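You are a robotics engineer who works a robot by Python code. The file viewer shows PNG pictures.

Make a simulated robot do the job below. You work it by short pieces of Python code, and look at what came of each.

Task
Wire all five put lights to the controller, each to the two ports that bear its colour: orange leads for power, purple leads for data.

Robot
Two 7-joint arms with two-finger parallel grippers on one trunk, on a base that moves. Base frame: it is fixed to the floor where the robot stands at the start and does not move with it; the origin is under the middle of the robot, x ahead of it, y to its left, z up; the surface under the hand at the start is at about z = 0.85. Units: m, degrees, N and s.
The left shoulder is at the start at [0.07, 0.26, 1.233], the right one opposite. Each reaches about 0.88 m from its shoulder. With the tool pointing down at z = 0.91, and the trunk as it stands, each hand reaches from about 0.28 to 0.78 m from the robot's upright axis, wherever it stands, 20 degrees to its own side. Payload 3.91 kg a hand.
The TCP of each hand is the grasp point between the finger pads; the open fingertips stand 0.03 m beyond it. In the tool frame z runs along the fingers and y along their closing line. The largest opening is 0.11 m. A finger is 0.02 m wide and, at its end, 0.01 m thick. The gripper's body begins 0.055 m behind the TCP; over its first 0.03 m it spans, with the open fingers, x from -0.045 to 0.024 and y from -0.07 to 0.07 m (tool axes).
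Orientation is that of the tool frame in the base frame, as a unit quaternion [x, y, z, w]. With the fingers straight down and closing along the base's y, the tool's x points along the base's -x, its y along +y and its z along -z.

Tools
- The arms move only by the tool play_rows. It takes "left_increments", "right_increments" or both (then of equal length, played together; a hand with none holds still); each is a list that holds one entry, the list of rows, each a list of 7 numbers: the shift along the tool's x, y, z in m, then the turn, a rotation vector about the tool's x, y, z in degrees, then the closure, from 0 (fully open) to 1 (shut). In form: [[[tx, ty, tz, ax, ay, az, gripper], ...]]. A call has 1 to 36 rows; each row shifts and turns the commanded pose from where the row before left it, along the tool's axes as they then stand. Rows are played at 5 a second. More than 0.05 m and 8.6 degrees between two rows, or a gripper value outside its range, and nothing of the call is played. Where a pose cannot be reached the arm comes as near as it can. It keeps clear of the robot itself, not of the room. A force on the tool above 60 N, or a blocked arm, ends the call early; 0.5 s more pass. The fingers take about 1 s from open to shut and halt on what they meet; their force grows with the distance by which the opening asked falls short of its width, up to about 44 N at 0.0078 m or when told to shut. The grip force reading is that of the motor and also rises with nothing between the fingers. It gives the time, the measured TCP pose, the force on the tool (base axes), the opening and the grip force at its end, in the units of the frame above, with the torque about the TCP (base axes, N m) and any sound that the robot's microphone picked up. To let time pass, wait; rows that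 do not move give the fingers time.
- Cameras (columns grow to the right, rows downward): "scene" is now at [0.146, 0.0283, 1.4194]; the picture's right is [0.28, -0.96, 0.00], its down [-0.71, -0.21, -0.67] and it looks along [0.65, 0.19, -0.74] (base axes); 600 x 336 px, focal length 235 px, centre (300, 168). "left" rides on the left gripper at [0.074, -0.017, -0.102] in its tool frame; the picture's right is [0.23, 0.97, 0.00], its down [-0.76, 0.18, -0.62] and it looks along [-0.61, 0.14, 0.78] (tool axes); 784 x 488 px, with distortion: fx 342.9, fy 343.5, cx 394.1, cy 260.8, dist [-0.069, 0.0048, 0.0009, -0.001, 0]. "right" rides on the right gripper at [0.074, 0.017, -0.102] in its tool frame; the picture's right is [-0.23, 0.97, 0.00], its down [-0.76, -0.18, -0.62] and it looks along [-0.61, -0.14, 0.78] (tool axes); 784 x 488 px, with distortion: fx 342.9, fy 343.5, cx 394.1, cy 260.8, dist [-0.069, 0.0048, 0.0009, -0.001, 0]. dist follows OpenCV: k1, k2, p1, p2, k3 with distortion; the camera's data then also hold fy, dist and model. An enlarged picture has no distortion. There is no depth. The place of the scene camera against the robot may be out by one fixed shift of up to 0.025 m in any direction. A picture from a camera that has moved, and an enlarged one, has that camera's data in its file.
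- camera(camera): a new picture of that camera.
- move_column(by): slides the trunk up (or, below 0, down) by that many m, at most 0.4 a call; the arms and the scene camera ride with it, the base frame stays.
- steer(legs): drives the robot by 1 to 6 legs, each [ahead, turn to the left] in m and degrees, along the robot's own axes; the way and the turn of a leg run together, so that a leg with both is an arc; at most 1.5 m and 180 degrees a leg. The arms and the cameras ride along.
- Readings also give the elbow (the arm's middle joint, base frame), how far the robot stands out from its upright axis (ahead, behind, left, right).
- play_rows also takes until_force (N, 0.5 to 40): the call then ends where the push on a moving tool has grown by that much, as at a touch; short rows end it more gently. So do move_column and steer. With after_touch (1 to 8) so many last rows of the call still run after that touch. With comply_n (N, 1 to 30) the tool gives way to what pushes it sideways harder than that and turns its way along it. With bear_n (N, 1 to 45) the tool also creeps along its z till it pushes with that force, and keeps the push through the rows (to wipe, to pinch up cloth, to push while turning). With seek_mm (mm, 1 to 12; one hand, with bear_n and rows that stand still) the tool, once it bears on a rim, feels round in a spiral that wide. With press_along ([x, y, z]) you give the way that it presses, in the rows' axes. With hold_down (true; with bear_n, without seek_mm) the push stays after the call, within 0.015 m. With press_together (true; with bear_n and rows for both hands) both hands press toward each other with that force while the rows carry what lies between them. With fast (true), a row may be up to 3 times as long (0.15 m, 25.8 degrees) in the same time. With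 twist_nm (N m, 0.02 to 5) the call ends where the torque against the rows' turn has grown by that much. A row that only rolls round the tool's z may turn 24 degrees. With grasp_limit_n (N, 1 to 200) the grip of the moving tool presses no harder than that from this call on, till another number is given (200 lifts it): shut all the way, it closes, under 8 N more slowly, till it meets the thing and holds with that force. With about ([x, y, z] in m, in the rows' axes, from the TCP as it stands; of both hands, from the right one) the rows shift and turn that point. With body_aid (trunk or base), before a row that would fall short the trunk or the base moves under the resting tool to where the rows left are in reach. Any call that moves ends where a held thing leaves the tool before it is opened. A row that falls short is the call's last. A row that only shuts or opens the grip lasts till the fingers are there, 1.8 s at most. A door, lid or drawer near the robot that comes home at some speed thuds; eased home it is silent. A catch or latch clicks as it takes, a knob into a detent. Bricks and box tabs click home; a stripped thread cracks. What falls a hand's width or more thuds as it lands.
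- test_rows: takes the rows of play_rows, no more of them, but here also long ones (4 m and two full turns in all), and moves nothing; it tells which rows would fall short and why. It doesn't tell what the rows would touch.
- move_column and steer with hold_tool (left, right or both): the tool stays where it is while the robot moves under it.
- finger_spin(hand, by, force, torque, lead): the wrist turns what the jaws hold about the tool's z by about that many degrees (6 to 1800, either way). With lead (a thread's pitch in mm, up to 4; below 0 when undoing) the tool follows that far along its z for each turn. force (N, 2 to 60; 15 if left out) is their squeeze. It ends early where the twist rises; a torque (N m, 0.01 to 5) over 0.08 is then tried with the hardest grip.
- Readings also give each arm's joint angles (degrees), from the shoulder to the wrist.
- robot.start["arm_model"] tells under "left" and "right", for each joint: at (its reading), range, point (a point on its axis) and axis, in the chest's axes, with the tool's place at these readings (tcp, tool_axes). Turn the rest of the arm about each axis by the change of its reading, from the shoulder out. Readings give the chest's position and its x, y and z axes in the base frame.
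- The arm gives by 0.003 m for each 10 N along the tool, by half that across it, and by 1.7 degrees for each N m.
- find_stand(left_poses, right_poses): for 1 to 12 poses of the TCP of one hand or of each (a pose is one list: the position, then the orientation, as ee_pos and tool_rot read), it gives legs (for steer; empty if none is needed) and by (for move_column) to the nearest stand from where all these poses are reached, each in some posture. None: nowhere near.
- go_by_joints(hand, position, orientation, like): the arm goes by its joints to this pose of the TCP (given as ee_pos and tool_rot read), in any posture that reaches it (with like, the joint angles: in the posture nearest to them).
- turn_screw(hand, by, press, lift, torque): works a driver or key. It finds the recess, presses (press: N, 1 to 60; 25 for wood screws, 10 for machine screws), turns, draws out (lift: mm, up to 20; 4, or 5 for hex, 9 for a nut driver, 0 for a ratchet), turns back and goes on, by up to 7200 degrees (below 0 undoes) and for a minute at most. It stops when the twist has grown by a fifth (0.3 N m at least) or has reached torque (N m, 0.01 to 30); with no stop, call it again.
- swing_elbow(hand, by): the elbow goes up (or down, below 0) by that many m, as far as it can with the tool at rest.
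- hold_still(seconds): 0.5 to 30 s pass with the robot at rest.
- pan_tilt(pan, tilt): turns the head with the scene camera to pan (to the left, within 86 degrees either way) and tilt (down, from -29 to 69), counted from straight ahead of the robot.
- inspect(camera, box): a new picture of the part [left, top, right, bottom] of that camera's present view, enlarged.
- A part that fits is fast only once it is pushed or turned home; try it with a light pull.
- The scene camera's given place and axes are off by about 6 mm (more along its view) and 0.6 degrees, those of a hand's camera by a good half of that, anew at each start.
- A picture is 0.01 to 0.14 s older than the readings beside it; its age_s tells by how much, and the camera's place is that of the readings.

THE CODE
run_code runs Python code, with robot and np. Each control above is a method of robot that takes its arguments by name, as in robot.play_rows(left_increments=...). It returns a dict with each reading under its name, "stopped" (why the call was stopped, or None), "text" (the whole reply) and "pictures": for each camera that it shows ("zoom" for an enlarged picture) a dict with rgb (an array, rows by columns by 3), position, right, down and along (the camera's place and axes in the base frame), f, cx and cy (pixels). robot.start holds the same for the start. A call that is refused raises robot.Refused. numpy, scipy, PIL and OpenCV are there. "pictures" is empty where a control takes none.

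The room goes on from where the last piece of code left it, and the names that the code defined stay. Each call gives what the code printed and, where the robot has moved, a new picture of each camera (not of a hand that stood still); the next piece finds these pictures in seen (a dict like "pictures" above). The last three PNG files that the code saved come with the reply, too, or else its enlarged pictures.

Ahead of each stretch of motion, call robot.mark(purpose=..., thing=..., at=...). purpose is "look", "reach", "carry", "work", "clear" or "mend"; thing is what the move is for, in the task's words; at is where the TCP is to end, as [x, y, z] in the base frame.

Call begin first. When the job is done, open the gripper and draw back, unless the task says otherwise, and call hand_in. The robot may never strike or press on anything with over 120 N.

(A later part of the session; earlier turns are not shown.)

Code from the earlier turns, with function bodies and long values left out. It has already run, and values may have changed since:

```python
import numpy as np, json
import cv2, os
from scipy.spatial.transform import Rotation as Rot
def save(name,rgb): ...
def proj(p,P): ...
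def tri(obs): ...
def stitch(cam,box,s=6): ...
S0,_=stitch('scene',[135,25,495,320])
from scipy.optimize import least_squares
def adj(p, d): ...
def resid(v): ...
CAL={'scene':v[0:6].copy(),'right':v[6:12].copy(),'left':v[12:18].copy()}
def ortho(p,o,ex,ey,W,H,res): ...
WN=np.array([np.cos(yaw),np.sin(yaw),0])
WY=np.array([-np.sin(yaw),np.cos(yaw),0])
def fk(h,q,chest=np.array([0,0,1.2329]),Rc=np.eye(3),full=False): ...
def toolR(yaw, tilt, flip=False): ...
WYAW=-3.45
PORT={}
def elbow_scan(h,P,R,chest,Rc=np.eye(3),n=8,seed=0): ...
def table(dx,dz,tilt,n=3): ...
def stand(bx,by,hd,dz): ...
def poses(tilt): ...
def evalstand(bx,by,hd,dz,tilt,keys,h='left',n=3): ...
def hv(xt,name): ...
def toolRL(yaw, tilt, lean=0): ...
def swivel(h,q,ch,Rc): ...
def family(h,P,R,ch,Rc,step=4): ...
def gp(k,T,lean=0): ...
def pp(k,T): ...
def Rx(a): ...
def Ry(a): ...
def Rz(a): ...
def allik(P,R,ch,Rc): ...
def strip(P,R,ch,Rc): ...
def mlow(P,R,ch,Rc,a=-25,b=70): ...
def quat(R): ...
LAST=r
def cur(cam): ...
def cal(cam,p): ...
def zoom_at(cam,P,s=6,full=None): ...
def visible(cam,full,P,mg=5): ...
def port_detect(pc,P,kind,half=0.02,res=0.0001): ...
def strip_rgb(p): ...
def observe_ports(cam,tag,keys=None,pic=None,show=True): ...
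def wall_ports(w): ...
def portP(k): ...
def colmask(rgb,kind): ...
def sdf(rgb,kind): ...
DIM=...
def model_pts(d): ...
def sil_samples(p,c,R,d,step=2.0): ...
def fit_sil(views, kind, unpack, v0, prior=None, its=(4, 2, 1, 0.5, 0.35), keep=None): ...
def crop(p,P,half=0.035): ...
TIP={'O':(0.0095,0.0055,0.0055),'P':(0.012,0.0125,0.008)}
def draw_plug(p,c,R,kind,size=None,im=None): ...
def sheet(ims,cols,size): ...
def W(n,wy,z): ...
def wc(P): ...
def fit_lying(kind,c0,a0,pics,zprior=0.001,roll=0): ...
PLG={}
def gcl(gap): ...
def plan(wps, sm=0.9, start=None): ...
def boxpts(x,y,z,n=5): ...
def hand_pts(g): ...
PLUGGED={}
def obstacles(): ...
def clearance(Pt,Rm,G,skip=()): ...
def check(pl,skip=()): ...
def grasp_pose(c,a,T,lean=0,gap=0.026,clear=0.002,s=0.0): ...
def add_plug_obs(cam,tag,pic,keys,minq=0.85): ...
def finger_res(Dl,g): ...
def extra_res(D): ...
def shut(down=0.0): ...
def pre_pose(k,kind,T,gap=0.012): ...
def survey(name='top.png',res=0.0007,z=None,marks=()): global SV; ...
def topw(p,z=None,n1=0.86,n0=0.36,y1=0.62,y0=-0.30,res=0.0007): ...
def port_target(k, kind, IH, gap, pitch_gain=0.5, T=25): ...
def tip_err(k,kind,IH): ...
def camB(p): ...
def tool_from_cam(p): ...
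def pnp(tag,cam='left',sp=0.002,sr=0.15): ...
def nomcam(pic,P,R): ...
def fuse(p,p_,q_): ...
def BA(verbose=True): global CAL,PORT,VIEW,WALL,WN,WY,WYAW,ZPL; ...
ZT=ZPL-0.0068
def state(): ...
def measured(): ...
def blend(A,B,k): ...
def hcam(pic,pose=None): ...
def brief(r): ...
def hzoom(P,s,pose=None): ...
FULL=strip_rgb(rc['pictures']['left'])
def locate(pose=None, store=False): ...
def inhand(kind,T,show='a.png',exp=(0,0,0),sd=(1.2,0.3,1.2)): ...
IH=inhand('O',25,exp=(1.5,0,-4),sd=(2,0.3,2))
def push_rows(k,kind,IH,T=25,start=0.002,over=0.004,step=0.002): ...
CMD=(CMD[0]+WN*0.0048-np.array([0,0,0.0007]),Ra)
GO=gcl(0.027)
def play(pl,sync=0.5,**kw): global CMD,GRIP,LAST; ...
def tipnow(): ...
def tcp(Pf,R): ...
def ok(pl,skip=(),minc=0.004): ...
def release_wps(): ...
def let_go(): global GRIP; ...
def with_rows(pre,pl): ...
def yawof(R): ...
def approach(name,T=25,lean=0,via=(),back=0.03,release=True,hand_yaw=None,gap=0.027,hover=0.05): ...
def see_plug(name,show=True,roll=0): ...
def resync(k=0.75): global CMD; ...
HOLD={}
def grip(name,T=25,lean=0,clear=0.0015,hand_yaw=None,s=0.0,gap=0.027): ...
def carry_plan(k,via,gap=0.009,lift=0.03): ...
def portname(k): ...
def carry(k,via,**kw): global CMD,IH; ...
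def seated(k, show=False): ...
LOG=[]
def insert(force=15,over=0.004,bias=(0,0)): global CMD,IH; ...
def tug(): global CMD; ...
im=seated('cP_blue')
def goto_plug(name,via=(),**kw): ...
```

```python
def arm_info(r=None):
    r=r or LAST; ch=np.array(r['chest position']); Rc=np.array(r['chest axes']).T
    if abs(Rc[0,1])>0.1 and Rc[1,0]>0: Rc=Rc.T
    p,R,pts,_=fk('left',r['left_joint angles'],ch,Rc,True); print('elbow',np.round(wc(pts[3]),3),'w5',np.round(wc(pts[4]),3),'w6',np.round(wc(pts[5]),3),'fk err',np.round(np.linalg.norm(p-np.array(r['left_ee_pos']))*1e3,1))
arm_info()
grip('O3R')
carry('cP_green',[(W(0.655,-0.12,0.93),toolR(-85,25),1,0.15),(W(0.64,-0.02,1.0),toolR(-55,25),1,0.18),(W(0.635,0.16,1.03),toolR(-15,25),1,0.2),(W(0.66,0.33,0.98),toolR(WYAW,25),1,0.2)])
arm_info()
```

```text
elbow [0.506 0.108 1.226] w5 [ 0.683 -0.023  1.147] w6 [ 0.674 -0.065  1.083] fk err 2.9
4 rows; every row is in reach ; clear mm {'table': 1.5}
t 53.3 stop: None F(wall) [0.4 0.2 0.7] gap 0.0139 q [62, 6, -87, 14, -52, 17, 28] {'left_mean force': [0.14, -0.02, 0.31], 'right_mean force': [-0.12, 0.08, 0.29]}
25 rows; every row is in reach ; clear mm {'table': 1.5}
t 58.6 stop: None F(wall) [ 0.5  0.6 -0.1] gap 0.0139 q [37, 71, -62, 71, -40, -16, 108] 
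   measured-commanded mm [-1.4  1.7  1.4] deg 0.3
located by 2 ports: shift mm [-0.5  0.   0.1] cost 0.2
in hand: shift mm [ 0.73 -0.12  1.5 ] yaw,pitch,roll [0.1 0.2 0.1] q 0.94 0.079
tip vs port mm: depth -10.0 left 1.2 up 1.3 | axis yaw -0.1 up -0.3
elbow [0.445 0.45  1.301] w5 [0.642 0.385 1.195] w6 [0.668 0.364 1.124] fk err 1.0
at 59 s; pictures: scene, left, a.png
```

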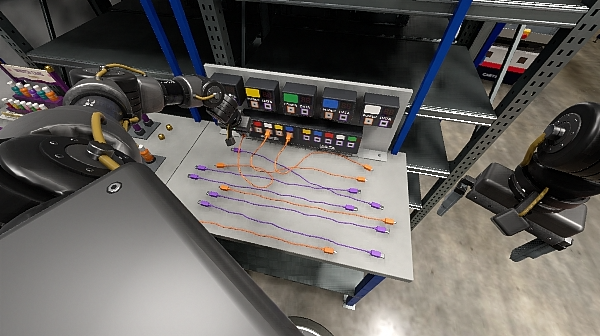

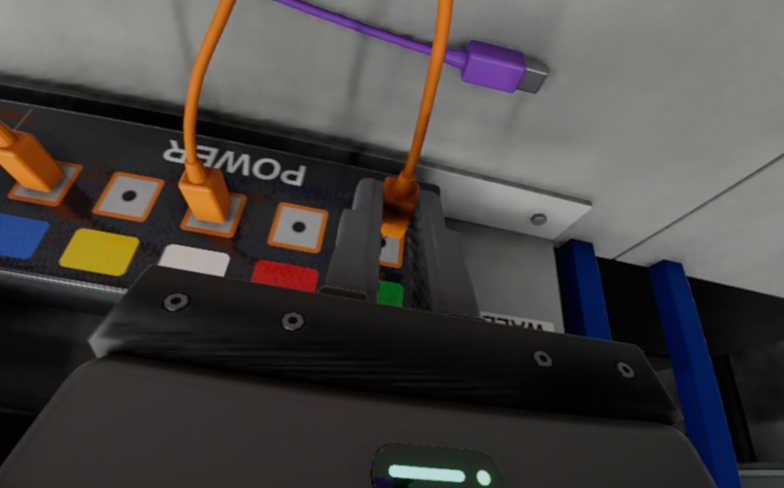

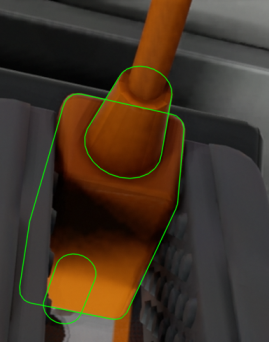

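```python
insert()
survey(None); save('a.png',topw(SV,res=0.0007))
```

```text
t 60.8 stop: None F(wall) [-10.5   0.6   1.4] gap 0.0139 q [41, 67, -62, 64, -42, -14, 105] {'heard': 'snap'}
   measured-commanded mm [-3.8  0.  -0.1] deg 0.7
located by 2 ports: shift mm [0.1 0.1 0.5] cost 0.2
in hand: shift mm [ 0.71 -0.16  1.59] yaw,pitch,roll [ 0.2 -0.  -0. ] q 0.96 0.048
tip vs port mm: depth 9.5 left 0.2 up 0.2 | axis yaw 0.4 up -0.5
t 61.9 stop: None F(wall) [0.4 1.9 1. ] gap 0.0139 q [40, 68, -62, 65, -41, -15, 105] {'left_mean force': [0.13, 2.01, 0.68], 'right_mean force': [0.06, -0.29, -0.16]}
located by 2 ports: shift mm [ 0.4 -0.2  0.4] cost 0.4
pull N 0.0, hand moved mm [-0.3 -0.1 -0.3]
at 62 s; pictures: scene, left, a.png
```

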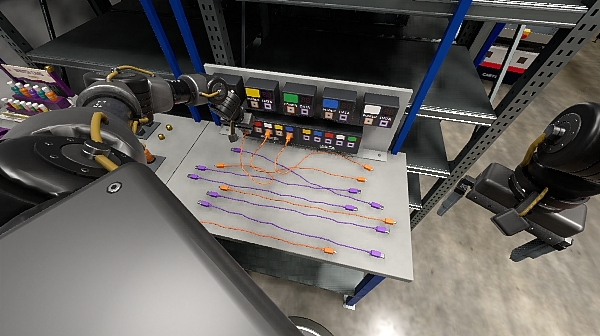

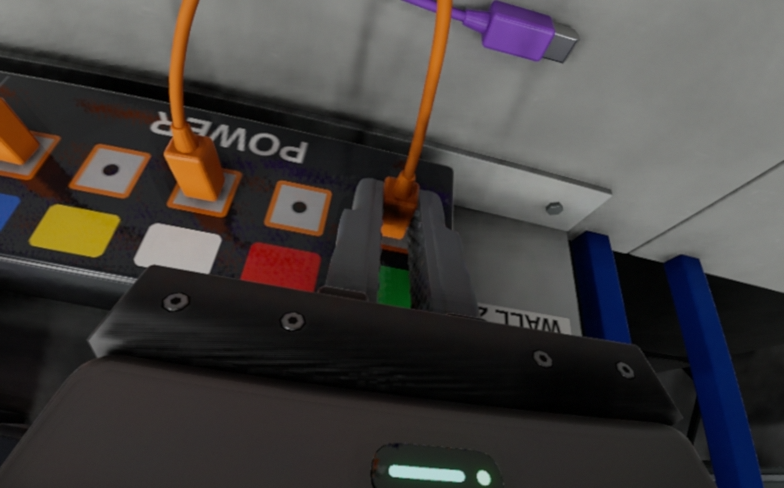

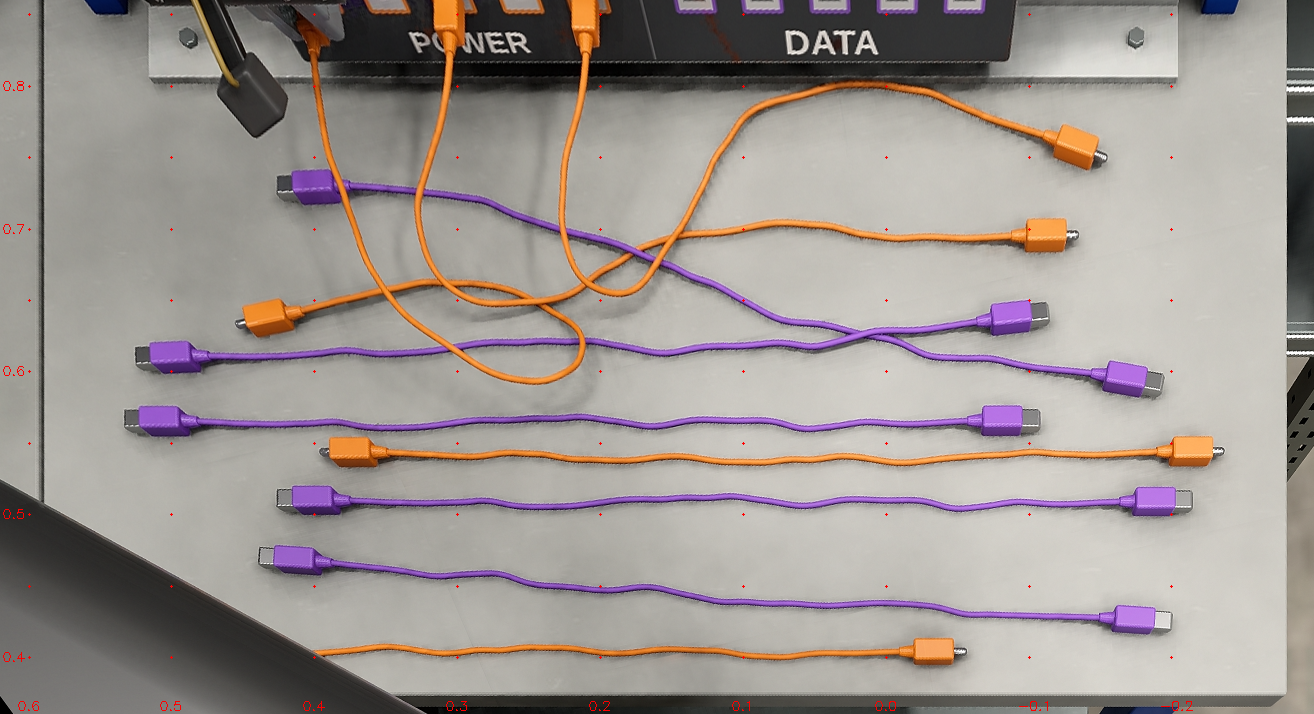

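```python
def tug(extra=0.0021):
    global CMD
    k=HOLD['port']; A=HOLD['A']; back=(CMD[0]-A[0])@WN+extra
    robot.mark(purpose='work',thing='light pull on the plug',at=(A[0]-WN*0.001).tolist())
    r=play([[*map(float,CMD[1].T@(-WN*back/2)),0,0,0,1.]]*2+[[0.,0,0,0,0,0,1.]]*2,sync=0)
    B=locate(measured()); mv=wc(B[0]-A[0])*1e3; print('pull N %.1f, hand moved mm'%(np.array(r['left_mean force'])@WN),np.round(mv,1))
    PLUGGED[k]=HOLD['name']; CMD=(B[0]-WN*0.0003,blend(CMD,B,0.8)[1]); return True
def brief(r):
    ex={k:v for k,v in r.items() if k not in robot.start and not k.startswith('left joints allow') and 'mean force' not in k}
    print('t',r['clock'],'stop:',r['stopped'],'F',np.round(wc(np.array(r['left_force'])),1),'gap',r['left_finger_gap'],'q',np.round(r['left_joint angles']).astype(int).tolist(),ex if ex else '')
def check(pl,skip=()):
    rows,Pt,Rm,G=pl; t=robot.test_rows(left_increments=[rows[:36]]); good=t['text'].startswith('every row is in reach')
    cl={k:v for k,v in clearance(Pt,Rm,G,skip).items() if v<10 and k!='table'}
    if not good or cl or len(rows)>36: print(len(rows),'rows;',t['text'],'; clear mm',cl)
    return good
PLG['O3L']=(W(0.637,0.433,ZPL),97); PLG['O1R']=(W(0.757,-0.132,ZPL),-112)
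g=goto_plug('P2R',via=[(W(0.705,0.31,0.99),toolR(-12,25),GO,0.2),(W(0.65,0.03,0.975),toolR(-70,25),GO,0.22)])
if g>0.8:
    grip('P2R')
    carry('cD_yellow',[(W(0.655,-0.06,0.935),toolR(-60,25),1,0.15),(W(0.69,0.03,0.965),toolR(-20,25),1,0.15)])
```

```text
22 rows; every row is in reach ; clear mm {'ctrl': 6.0}
t 62.7 stop: None F [-0.1 -0.3  0.8] gap 0.0267 q [40, 68, -62, 65, -41, -15, 105] 
   measured-commanded mm [ 0.3 -0.6 -0.9] deg 0.5
t 67.1 stop: None F [ 0.  -0.5 -0.9] gap 0.0267 q [52, 36, -72, 72, -51, -13, 55] 
   measured-commanded mm [-1.8 -0.1  1.7] deg 0.2
P2R seen at [ 0.6354 -0.0853  0.8564] yaw -87.2 moved mm [-0.9  0.8  0.1] q 1.0
t 69.1 stop: None F [-0.8  0.6 -0.3] gap 0.0139 q [50, 33, -73, 65, -47, -11, 50] 
   measured-commanded mm [ 0.3 -0.5 -0.2] deg 0.4
t 73.4 stop: None F [-0.2  0.5  0.2] gap 0.0139 q [46, 48, -57, 74, -55, -41, 121] 
   measured-commanded mm [ 1.5  0.1 -0.6] deg 0.5
located by 6 ports: shift mm [ 0.   0.8 -0.2] cost 0.5
in hand: shift mm [ 1.05 -0.18  1.51] yaw,pitch,roll [-0.   0.7 -0.2] q 0.71 0.147
tip vs port mm: depth -6.8 left 0.3 up -0.5 | axis yaw -0.4 up -0.4
at 73 s; pictures: scene, left, a.png
```

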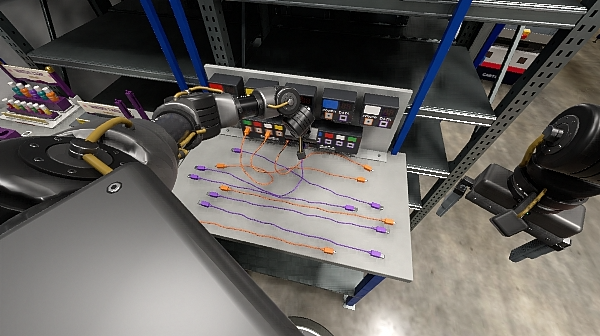

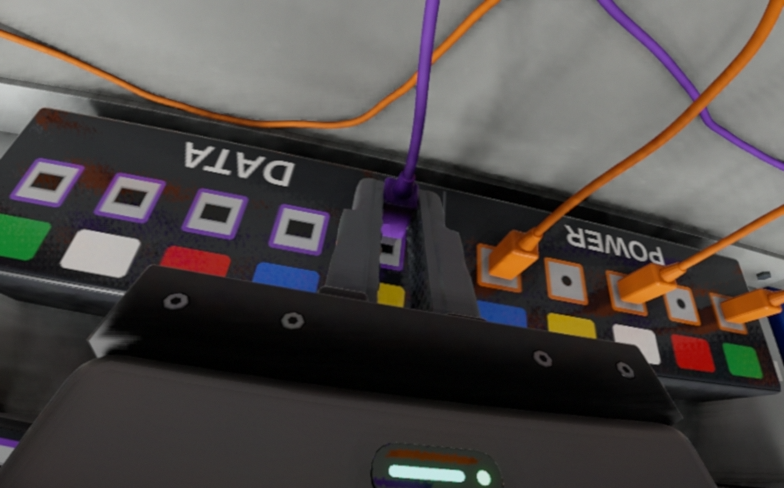

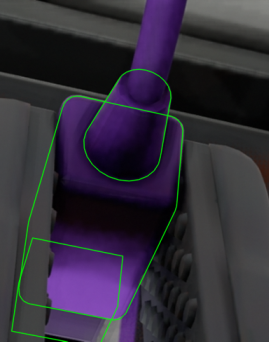

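```python
def colmask(rgb,kind):
    f=cv2.GaussianBlur(rgb.astype(np.float32),(0,0),0.8); R_,G_,B_=f[...,0],f[...,1],f[...,2]
    s=(R_-B_)/(R_+20) if kind=='O' else (B_-G_)/(B_+14)
    ok_=(R_>G_) if kind=='O' else (R_>G_*0.9)
    return ((s>(0.34 if kind=='O' else 0.22))&ok_)
IH=inhand('P',25,exp=HOLD['exp']); tip_err('cD_yellow','P',IH)
insert(force=20)
```

```text
in hand: shift mm [ 1.09 -0.19  1.46] yaw,pitch,roll [-0.   0.7 -0.2] q 0.73 0.151
tip vs port mm: depth -6.8 left 0.3 up -0.5 | axis yaw -0.4 up -0.4
t 75.7 stop: None F [-8.2  0.9 -0.6] gap 0.0139 q [49, 46, -57, 68, -55, -40, 118] {'heard': 'snap'}
   measured-commanded mm [-5.3 -0.5 -0.4] deg 0.6
located by 6 ports: shift mm [0.5 0.3 1. ] cost 0.9
in hand: shift mm [ 1.05 -0.2   1.48] yaw,pitch,roll [-0.   0.7 -0.2] q 0.88 0.05
tip vs port mm: depth 10.8 left -0.0 up 0.2 | axis yaw 0.2 up -0.9
t 76.7 stop: None F [2.3 2.3 0. ] gap 0.0139 q [48, 46, -57, 69, -55, -41, 118] 
   measured-commanded mm [ 1.4 -0.5 -0.2] deg 0.6
located by 6 ports: shift mm [0.5 0.  0.3] cost 0.9
pull N 2.1, hand moved mm [-0.2 -0.2 -0.4]
at 77 s; pictures: scene, left, a.png
```

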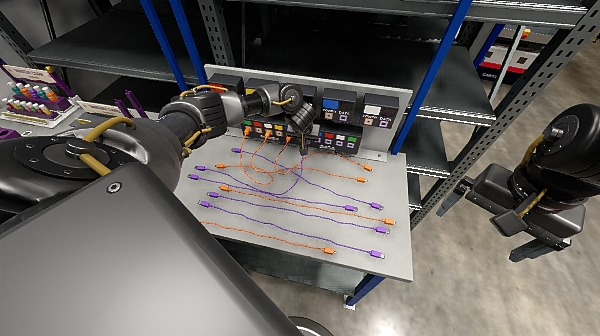

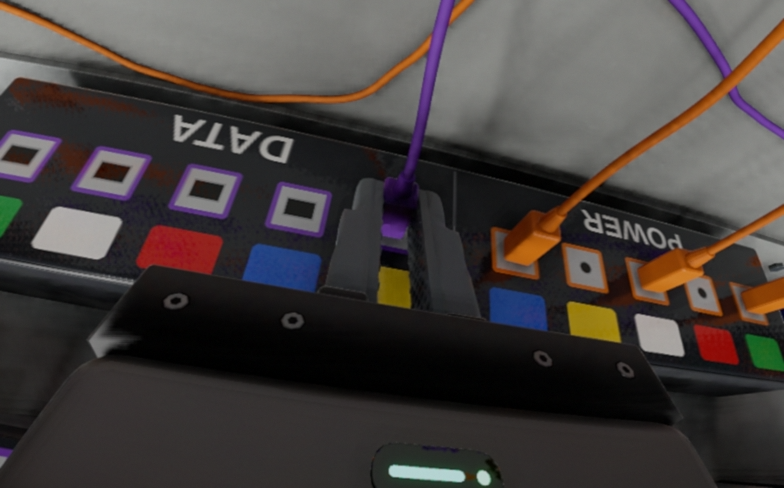

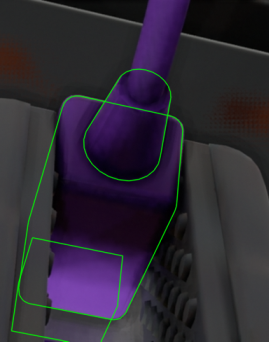

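```python
def refresh(name,guess=None,roll=0):
    if guess: PLG[name]=(W(guess[0],guess[1],ZPL),guess[2])
    c0,a0=PLG[name]; z=cal('scene',zoom_at('scene',c0,6)); c,a,g,ims=fit_lying(name[0],np.r_[c0[:2],ZPL],a0,[z],zprior=0.0003,roll=roll)
    mv=np.linalg.norm((c-c0)[:2]); print(name,'scene:',np.round(wc(c)[:2],4),round(a,1),'moved %.1f'%(mv*1e3),'q',round(g,2))
    if g>0.6 and (mv>0.003 or guess or abs(a-a0)>4): PLG[name]=(c,a)
    return ims[0]
def good_to_push(e): return abs(e[1])<4 and abs(e[2])<4 and -15<e[0]<-3
def topview(res=0.0008,extra=None):
    survey(None); im=topw(SV,res=res); save('a.png',im)
refresh('P1R')
g=goto_plug('P1R',via=[(W(0.70,0.07,0.985),toolR(-20,25),GO,0.2),(W(0.63,-0.07,0.965),toolR(-80,25),GO,0.2)])
if g>0.8:
    grip('P1R')
    e=carry('cD_red',[(W(0.625,-0.135,0.935),toolR(-72,25),1,0.15),(W(0.68,-0.04,0.965),toolR(-22,25),1,0.15)])
    if good_to_push(e): insert(force=20)
    topview()
```

```text
P1R scene: [ 0.5931 -0.1666] -103.1 moved 0.7 q 1.0
22 rows; every row is in reach ; clear mm {'ctrl': 7.1}
t 77.7 stop: None F [-0.   0.3  0.8] gap 0.027 q [48, 46, -57, 70, -55, -41, 118] 
   measured-commanded mm [-1.4 -1.1 -0.7] deg 0.4
t 82.3 stop: None F [ 0.5 -0.4 -0.3] gap 0.027 q [54, 25, -72, 63, -57, -10, 42] 
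   measured-commanded mm [-3.2 -0.9 -0. ] deg 0.4
P1R seen at [ 0.5939 -0.1656  0.8563] yaw -103.2 moved mm [0.4 0.5 0. ] q 0.99
t 84.3 stop: None F [-0.2 -0.2 -0.5] gap 0.0137 q [54, 21, -74, 55, -53, -9, 38] 
t 88.7 stop: None F [ 0.6 -0.1  0.7] gap 0.0137 q [50, 36, -56, 68, -59, -48, 122] 
located by 4 ports: shift mm [0.4 0.1 0.1] cost 0.3
in hand: shift mm [ 0.29 -0.09  1.36] yaw,pitch,roll [ 0.1 -0.6 -0. ] q 0.94 0.092
tip vs port mm: depth -8.4 left 0.8 up 1.4 | axis yaw -0.0 up 0.7
t 91.2 stop: None F [-9.2  1.4  0.7] gap 0.0137 q [52, 34, -56, 60, -57, -45, 117] {'heard': 'snap'}
   measured-commanded mm [-3.9 -0.6  1.5] deg 0.3
located by 3 ports: shift mm [ 0.   0.7 -0.9] cost 0.7
in hand: shift mm [ 0.43 -0.06  1.13] yaw,pitch,roll [ 0.   0.1 -0.1] q 0.99 0.052
tip vs port mm: depth 12.2 left 0.0 up -0.1 | axis yaw -0.1 up -0.7
t 92.0 stop: None F [5.4 3.2 0.2] gap 0.0137 q [52, 35, -56, 62, -56, -46, 118] 
   measured-commanded mm [ 2.1 -1.   0.7] deg 0.6
located by 3 ports: shift mm [-0.3  0.8 -0.6] cost 0.5
pull N 3.8, hand moved mm [-0.3 -0.3 -0.5]
at 92 s; pictures: scene, left, a.png
```

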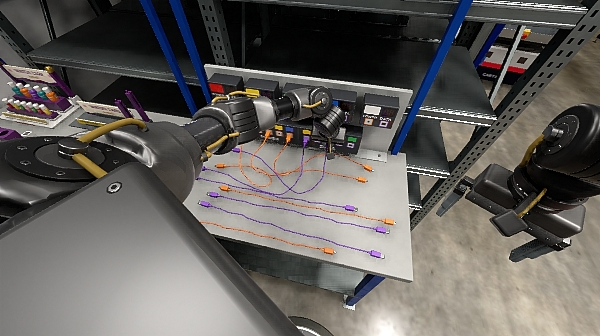

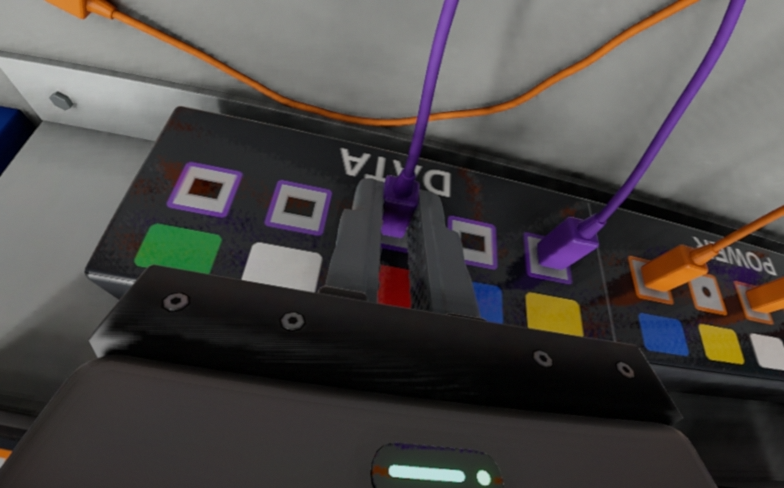

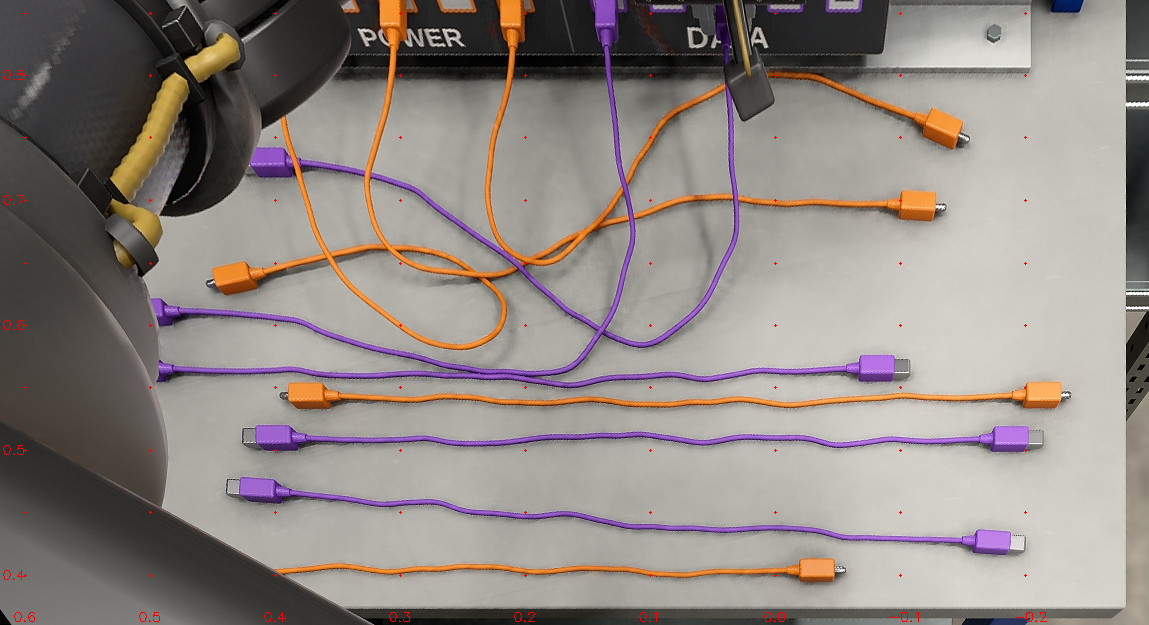

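```python
CMD0=CMD; CMD=locate(measured())
ims=[seated(k) for k in ('cD_yellow','cP_blue','cP_white','cP_green')]
ims=[hzoom(portP(k)-WN*0.008,6)['rgb'] for k in ('cD_yellow','cP_blue')]; CMD=CMD0
save('a.png',np.hstack([im[60:430,120:660] for im in ims]))
```

```text
located by 3 ports: shift mm [-0.3  0.8 -0.6] cost 0.5
cD_yellow gap to face 0.7 mm [-0.5  0.2] [0.3 0.4 0.9] q 0.94
cP_blue gap to face 0.4 mm [-0.7 -0.1] [-0.6 -1.5  4.4] q 0.93
cP_white gap to face -0.2 mm [-0.1 -0. ] [ 0.1 -0.3  1. ] q 0.93
numpy/_core/fromnumeric.py:3860: RuntimeWarning: Mean of empty slice.
  return _methods._mean(a, axis=axis, dtype=dtype,
numpy/_core/_methods.py:144: RuntimeWarning: invalid value encountered in scalar divide
  ret = ret.dtype.type(ret / rcount)
cP_green gap to face 0.6 mm [0. 0.] [0. 0. 0.] q nan
at 92 s; pictures: a.png
```

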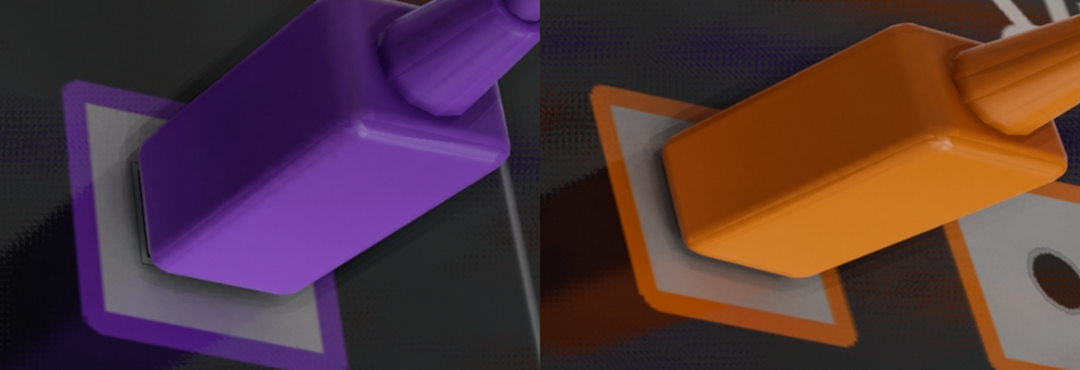

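```python
refresh('P3R')
g=goto_plug('P3R',via=[(W(0.69,0.02,0.98),toolR(-22,25),GO,0.2),(W(0.60,-0.03,0.96),toolR(-75,25),gcl(0.022),0.2)],gap=0.022)
if g>0.8:
    grip('P3R',gap=0.022)
    e=carry('cD_blue',[(W(0.60,-0.055,0.935),toolR(-62,25),1,0.15),(W(0.675,0.03,0.975),toolR(-20,25),1,0.17)])
    if good_to_push(e): insert(force=20)
    topview()
```

```text
P3R scene: [ 0.5641 -0.0806] -92.9 moved 1.0 q 1.0
21 rows; every row is in reach ; clear mm {'ctrl': 5.3}
t 94.0 stop: None F [ 0.5 -0.5  0.1] gap 0.0268 q [52, 35, -56, 62, -56, -46, 118] 
t 98.2 stop: None F [ 0.6 -0.6  1.1] gap 0.0224 q [42, 39, -62, 86, -57, -21, 53] 
   measured-commanded mm [-0.9  0.1  2.2] deg 0.6
P3R seen at [ 0.5649 -0.0796  0.8564] yaw -93.3 moved mm [0.1 0.3 0.1] q 1.0
t 100.0 stop: None F [-1.5  1.1  6.3] gap 0.0136 q [41, 35, -63, 80, -53, -21, 48] 
   measured-commanded mm [-2.3 -0.2  1.1] deg 0.4
t 104.2 stop: None F [-0.6 -0.8 -0.5] gap 0.0136 q [46, 41, -51, 72, -59, -48, 119] 
   measured-commanded mm [-0.5 -0.5  0.7] deg 0.4
located by 4 ports: shift mm [-0.5 -0.2 -0.2] cost 0.3
in hand: shift mm [-0.82 -0.15 -0.48] yaw,pitch,roll [-0.1 -0.2 -0.2] q 0.85 0.104
tip vs port mm: depth -10.8 left -1.0 up -1.1 | axis yaw -0.4 up 0.4
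t 106.7 stop: None F [-10.5  -1.7  -0.1] gap 0.0136 q [48, 39, -51, 64, -57, -45, 114] {'heard': 'snap'}
   measured-commanded mm [-3.6 -0.5  0.4] deg 0.5
located by 4 ports: shift mm [-0.2  0.7  0.7] cost 0.5
in hand: shift mm [-0.74 -0.12 -0.65] yaw,pitch,roll [-0.   0.5 -0.3] q 1.0 0.046
tip vs port mm: depth 12.0 left 0.4 up 0.2 | axis yaw 0.0 up -1.1
t 107.6 stop: None F [ 1.  -1.   2.2] gap 0.0136 q [48, 40, -51, 66, -57, -46, 115] 
   measured-commanded mm [2.2 0.1 0. ] deg 0.5
located by 4 ports: shift mm [-0.5  0.1  0.5] cost 0.4
pull N 1.5, hand moved mm [-0.4 -0.1 -0.5]
at 108 s; pictures: scene, left, a.png
```

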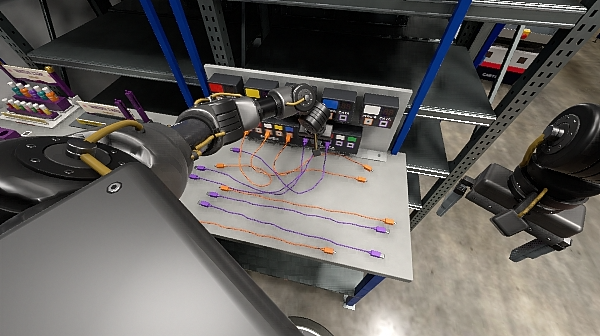

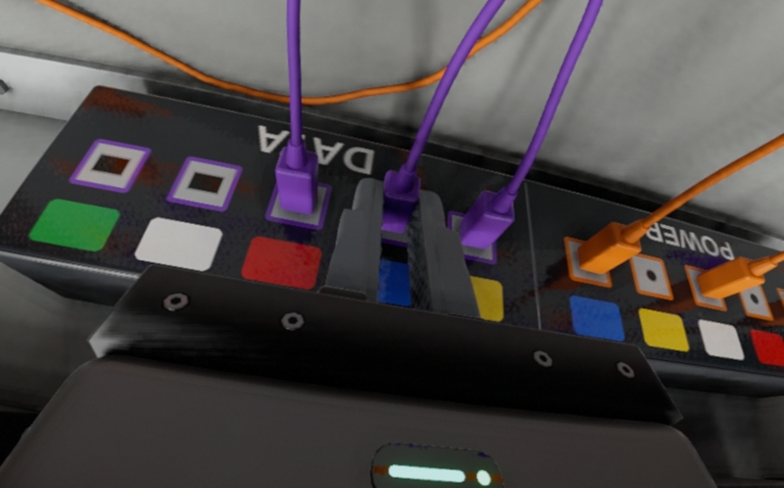

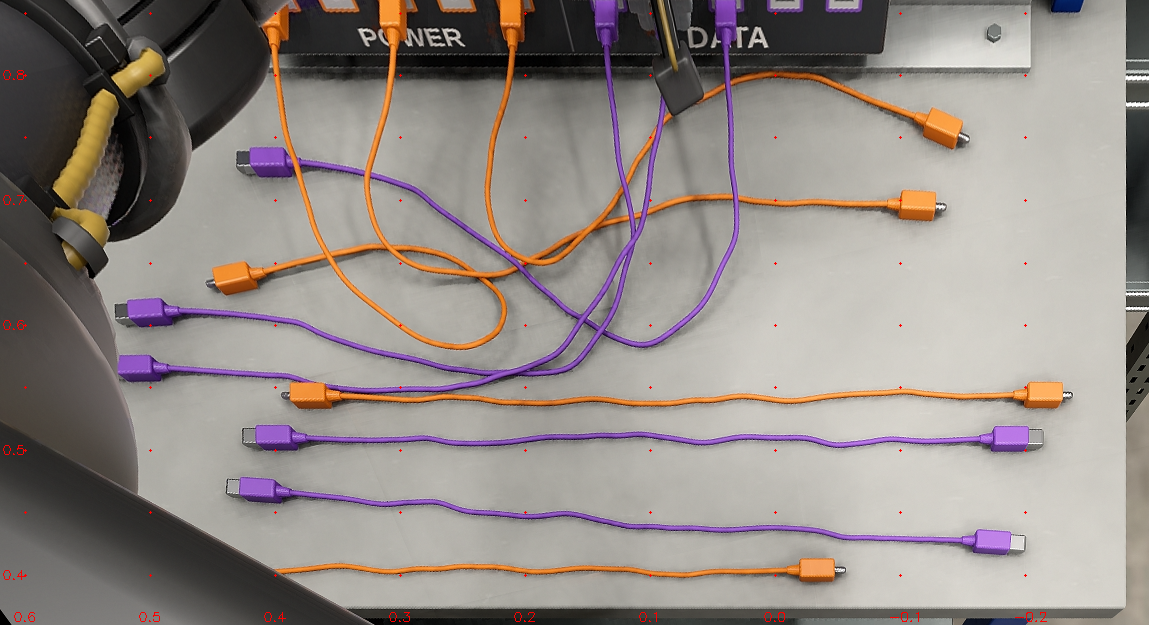

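```python
refresh('O4L'); z=cal('scene',zoom_at('scene',PLG['O4L'][0],6))
save('a.png',ortho(z,W(0.58,0.42,ZT+0.003),-WY,-WN,600,400,0.0002))
pl,at=approach('O4L',via=[(W(0.68,0.13,0.99),toolR(8,25),GO,0.2),(W(0.58,0.30,0.985),toolR(60,25),GO,0.2)]); print(check(pl,skip=('plug_cD_blue',)),len(pl[0]))
Pg,Rg=grasp_pose(*PLG['O4L'],25,clear=0.0048); pl2=plan([(Pg,Rg,GO,0.07)],sm=0.5,start=(pl[1][-1],pl[2][-1]))
print(robot.test_rows(left_increments=[pl[0]+pl2[0]])['text'])
```

```text
O4L scene: [0.5423 0.3704] 87.8 moved 1.0 q 0.79
22 rows; every row is in reach ; clear mm {'ctrl': 4.3}
True 22
every row is in reach
at 108 s; pictures: scene, a.png
```

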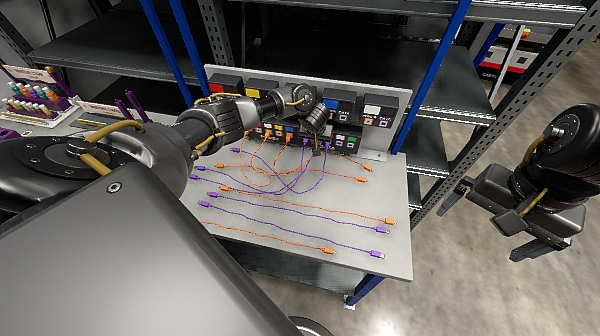

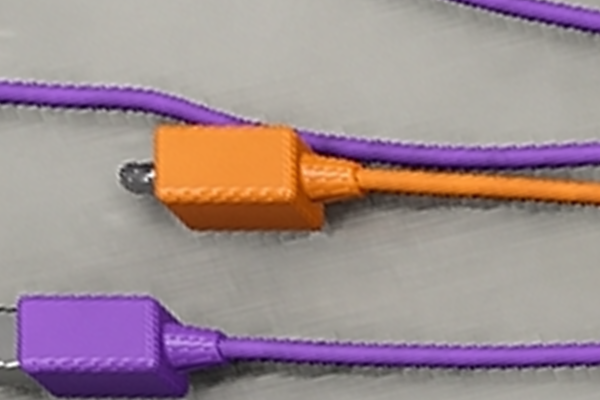

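```python
g=goto_plug('O4L',via=[(W(0.68,0.13,0.99),toolR(8,25),GO,0.2),(W(0.58,0.30,0.985),toolR(60,25),GO,0.2)]); arm_info()
if g>0.7:
    grip('O4L',clear=0.005)
    e=carry('cP_yellow',[(W(0.565,0.34,0.935),toolR(65,25),1,0.15),(W(0.65,0.27,0.98),toolR(20,25),1,0.17)])
    if good_to_push(e): insert(force=20)
    topview()
```

```text
22 rows; every row is in reach ; clear mm {'ctrl': 4.3}
t 108.5 stop: None F [-0.2  0.1 -0.4] gap 0.0267 q [48, 40, -51, 65, -57, -46, 115] 
   measured-commanded mm [-1.4  0.7 -0.9] deg 0.5
t 114.7 stop: None F [-0.6 -0.2 -0.3] gap 0.0267 q [-9, 24, 16, 101, 5, -105, 99] 
   measured-commanded mm [-1.7  0.1  1.1] deg 0.4
O4L seen at [0.5427 0.3712 0.8563] yaw 86.9 moved mm [ 0.3 -0.2  0. ] q 1.0
elbow [0.242 0.347 1.07 ] w5 [0.468 0.285 1.071] w6 [0.542 0.266 1.083] fk err 1.1
t 116.6 stop: None F [-0.2 -0.4  0.5] gap 0.0138 q [-10, 24, 16, 96, 5, -99, 98] 
t 120.8 stop: None F [ 0.4 -0.1 -0.5] gap 0.0138 q [19, 15, 33, 81, -22, -79, 15] 
located by 1 ports: shift mm [-0.1  0.  -0.2] cost 0.0
in hand: shift mm [-0.01 -0.14 -2.96] yaw,pitch,roll [ 0.5 -0.2 -0.4] q 0.96 0.064
tip vs port mm: depth -9.5 left 0.8 up -0.4 | axis yaw 0.5 up 0.4
t 123.1 stop: None F [-8.   1.4  1.4] gap 0.0138 q [22, 17, 31, 75, -20, -78, 15] {'heard': 'snap'}
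   measured-commanded mm [-4.  -0.3  0.2] deg 0.8
located by 1 ports: shift mm [0.2 0.2 0.4] cost 0.1
in hand: shift mm [-0.03 -0.11 -2.85] yaw,pitch,roll [ 0.4 -0.5 -0.2] q 0.88 0.053
tip vs port mm: depth 9.3 left 0.1 up 0.4 | axis yaw 0.6 up -0.4
t 123.9 stop: None F [5.6 2.  1.4] gap 0.0138 q [21, 17, 32, 77, -20, -77, 15] 
located by 1 ports: shift mm [-0.   0.3  0.3] cost 0.1
pull N 4.8, hand moved mm [-0.4  0.1 -0.7]
at 124 s; pictures: scene, left, a.png
```

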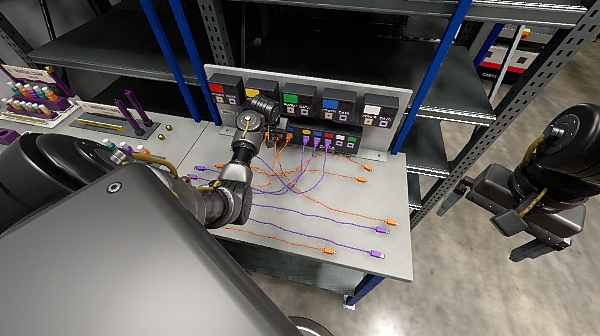

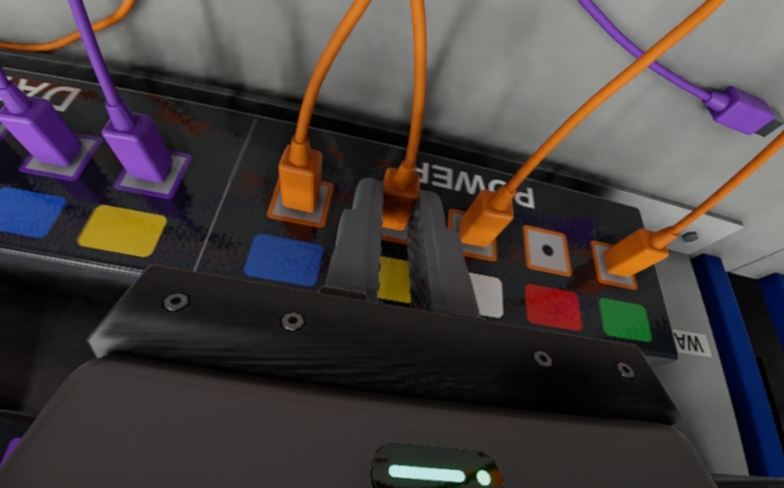

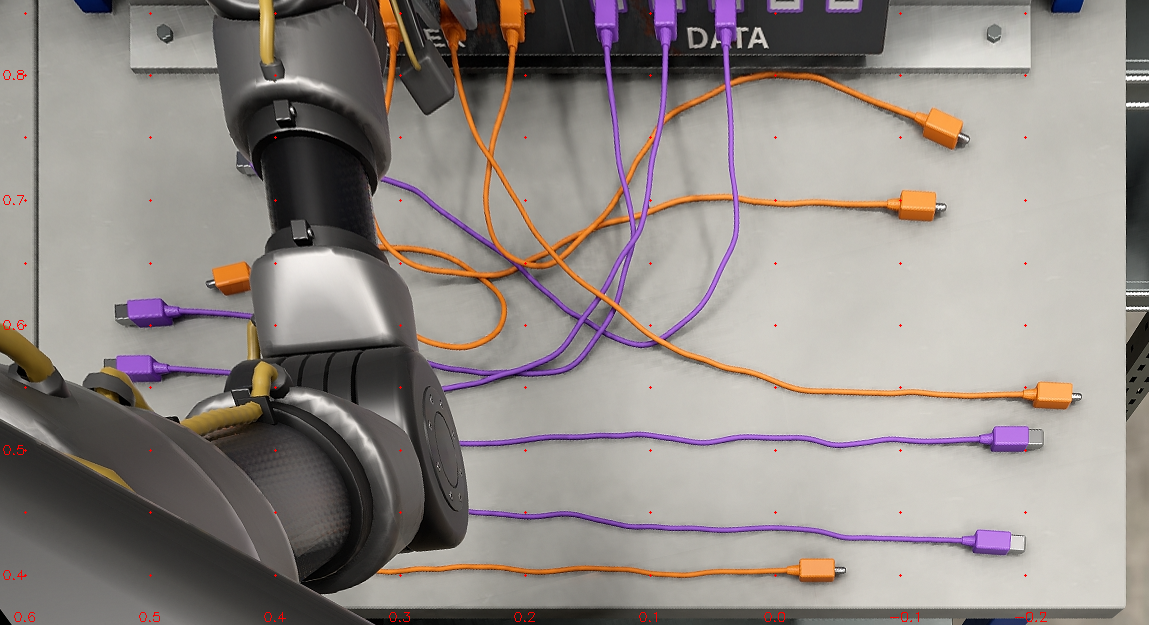

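```python
def label_detect(pc,P,col,half=0.024,res=0.00015):
    n=int(2*half/res); o=P+WY*half+np.array([0,0,half]); im=ortho(pc,o,-WY,[0,0,-1],n,n,res); f=cv2.GaussianBlur(im.astype(np.float32),(0,0),1.2); R_,G_,B_=f[...,0],f[...,1],f[...,2]
    s={'red':R_-np.maximum(G_,B_),'green':G_-R_,'blue':B_-R_,'yellow':G_-B_,'white':f.min(2)}[col]
    c=s[n//2-25:n//2+25,n//2-40:n//2+40]; hi_=np.median(c); lo_=np.percentile(s,30)
    if hi_-lo_<20: return None
    nl,lab,st,cen=cv2.connectedComponentsWithStats((s>(hi_+lo_)/2).astype(np.uint8)); i=lab[n//2,n//2]
    if i==0: return None
    x,y,w,h,a=st[i]; label_detect.sz=(w*res,h*res,a/(w*h))
    if not(0.029<w*res<0.032 and 0.0188<h*res<0.0222 and a/(w*h)>0.9): return None
    return o-WY*cen[i][0]*res-np.array([0,0,cen[i][1]*res])
Sx=adj(S0,CAL['scene']+VIEW[('scene','S0')]); offs=[]
for k in PORT:
    if k[0]=='c':
        Q=label_detect(Sx,portP(k)+[0,0,0.032],k[3:]); Q0=port_detect(Sx,portP(k),k[1])[0]
        if Q is not None and Q0 is not None: offs.append(wc(Q-Q0))
print(np.mean(offs,0)*1e3,np.std(offs,0)*1e3,len(offs),label_detect.sz); LOFF=np.array([0,0,np.mean(offs,0)[2]])
def locate(pose=None,store=False):
    P,R=pose or CMD; ob=[]; pc0=hcam(FULL,(P,R)); lm=[(k,portP(k),False) for k in PORT if k not in PLUGGED]+[(k,portP(k)+LOFF,True) for k in PORT if k[0]=='c']
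    for k,X_,lab in lm:
        d=X_-pc0['position']
        if d@pc0['along']/np.linalg.norm(d)<0.62: continue
        uv=proj(pc0,X_)
        if not(15<uv[0]<770 and 10<uv[1]<255+uv[0]*0.15): continue
        z=hzoom(X_,3.5 if lab else 4,(P,R)); pc=hcam(z,(P,R)); Q=label_detect(pc,X_,k[3:]) if lab else port_detect(pc,X_,k[1])[0]
        if Q is not None and np.linalg.norm(Q-X_)<0.012: ob.append((strip_rgb(z),k,proj(pc,Q),X_,lab))
    def ps(v): return P+v[:3]*1e-3,Rot.from_rotvec(v[3:]*1e-3).as_matrix()@R
    def res(v):
        r=[]
        for p,k,uv,X_,lab in ob:
            pc=hcam(p,ps(v)); d=(X_-pc['position'])@pc['along']; r+=list((proj(pc,X_)-uv)/p['f']*d/(0.00018 if lab else 0.00008))
        return np.r_[r,v[:3]/1.0,v[3:]*1e-3/np.radians(0.1)]
    s=least_squares(res,np.zeros(6),loss='soft_l1',f_scale=2.0); nl=sum(o[4] for o in ob); locate.n=len(ob)
    print('located by',len(ob)-nl,'ports',nl,'labels: shift',np.round(wc(s.x[:3]),1),'cost',round(s.cost,1))
    return ps(s.x)
locate(measured())
tug.__defaults__=(0.0017,)
refresh('P4R')
g=goto_plug('P4R',via=[(W(0.69,0.19,0.99),toolR(-15,25),GO,0.2),(W(0.56,-0.08,0.975),toolR(-75,25),GO,0.22)])
if g>0.8:
    grip('P4R')
    e=carry('cD_green',[(W(0.53,-0.155,0.935),toolR(-68,25),1,0.15),(W(0.655,-0.075,0.97),toolR(-22,25),1,0.17)])
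    if good_to_push(e): insert(force=20)
    topview()
```

```text
[ 0.     -0.1673 32.0539] [0.     0.1124 0.0854] 9 (np.float64(0.030299999999999997), np.float64(0.020249999999999997), np.float64(0.9796479647964796))
located by 1 ports 4 labels: shift [-0.2  0.3  0.5] cost 4.3
P4R scene: [ 0.5077 -0.1865] -93.1 moved 1.0 q 1.0
22 rows; every row is in reach ; clear mm {'ctrl': 5.2}
t 125.8 stop: None F [0.  0.  0.5] gap 0.0265 q [21, 16, 32, 77, -20, -77, 15] 
t 133.2 stop: None F [-0.1 -0.5 -0.1] gap 0.0265 q [47, 26, -70, 85, -55, -29, 62] 
   measured-commanded mm [-4.   0.7  1.7] deg 0.6
P4R seen at [ 0.5072 -0.1849  0.8564] yaw -93.5 moved mm [-1.2  0.9  0.1] q 1.0
t 135.3 stop: None F [0.5 0.1 0.8] gap 0.0137 q [45, 23, -71, 78, -51, -28, 57] 
t 139.6 stop: None F [-0.5 -0.1  0.2] gap 0.0137 q [58, 25, -65, 56, -58, -46, 126] 
located by 0 ports 2 labels: shift [-0.4  0.9  1.1] cost 1.1
in hand: shift mm [ 0.32 -0.07  1.15] yaw,pitch,roll [-0.1  0.1 -0.4] q 0.92 0.082
tip vs port mm: depth -8.6 left -0.0 up 1.9 | axis yaw -0.1 up -0.1
t 142.0 stop: None F [-8.7  0.4  2.3] gap 0.0137 q [59, 24, -66, 48, -54, -43, 120] {'heard': 'snap'}
   measured-commanded mm [-4.2 -0.5  0.7] deg 0.2
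located by 0 ports 2 labels: shift [-0.1  0.8 -0.2] cost 3.8
in hand: shift mm [ 0.16 -0.11  1.29] yaw,pitch,roll [ 0.1 -0.4 -0. ] q 0.99 0.053
tip vs port mm: depth 11.5 left 0.2 up 0.8 | axis yaw 0.1 up 0.3
t 143.0 stop: None F [ 3.4 -1.2 -0.4] gap 0.0137 q [59, 24, -65, 50, -54, -44, 121] 
   measured-commanded mm [ 1.7 -0.8  0. ] deg 0.4
located by 0 ports 1 labels: shift [-1.   0.7 -0.1] cost 0.8
pull N 2.0, hand moved mm [-0.9 -0.5 -0.6]
at 143 s; pictures: scene, left, a.png
```

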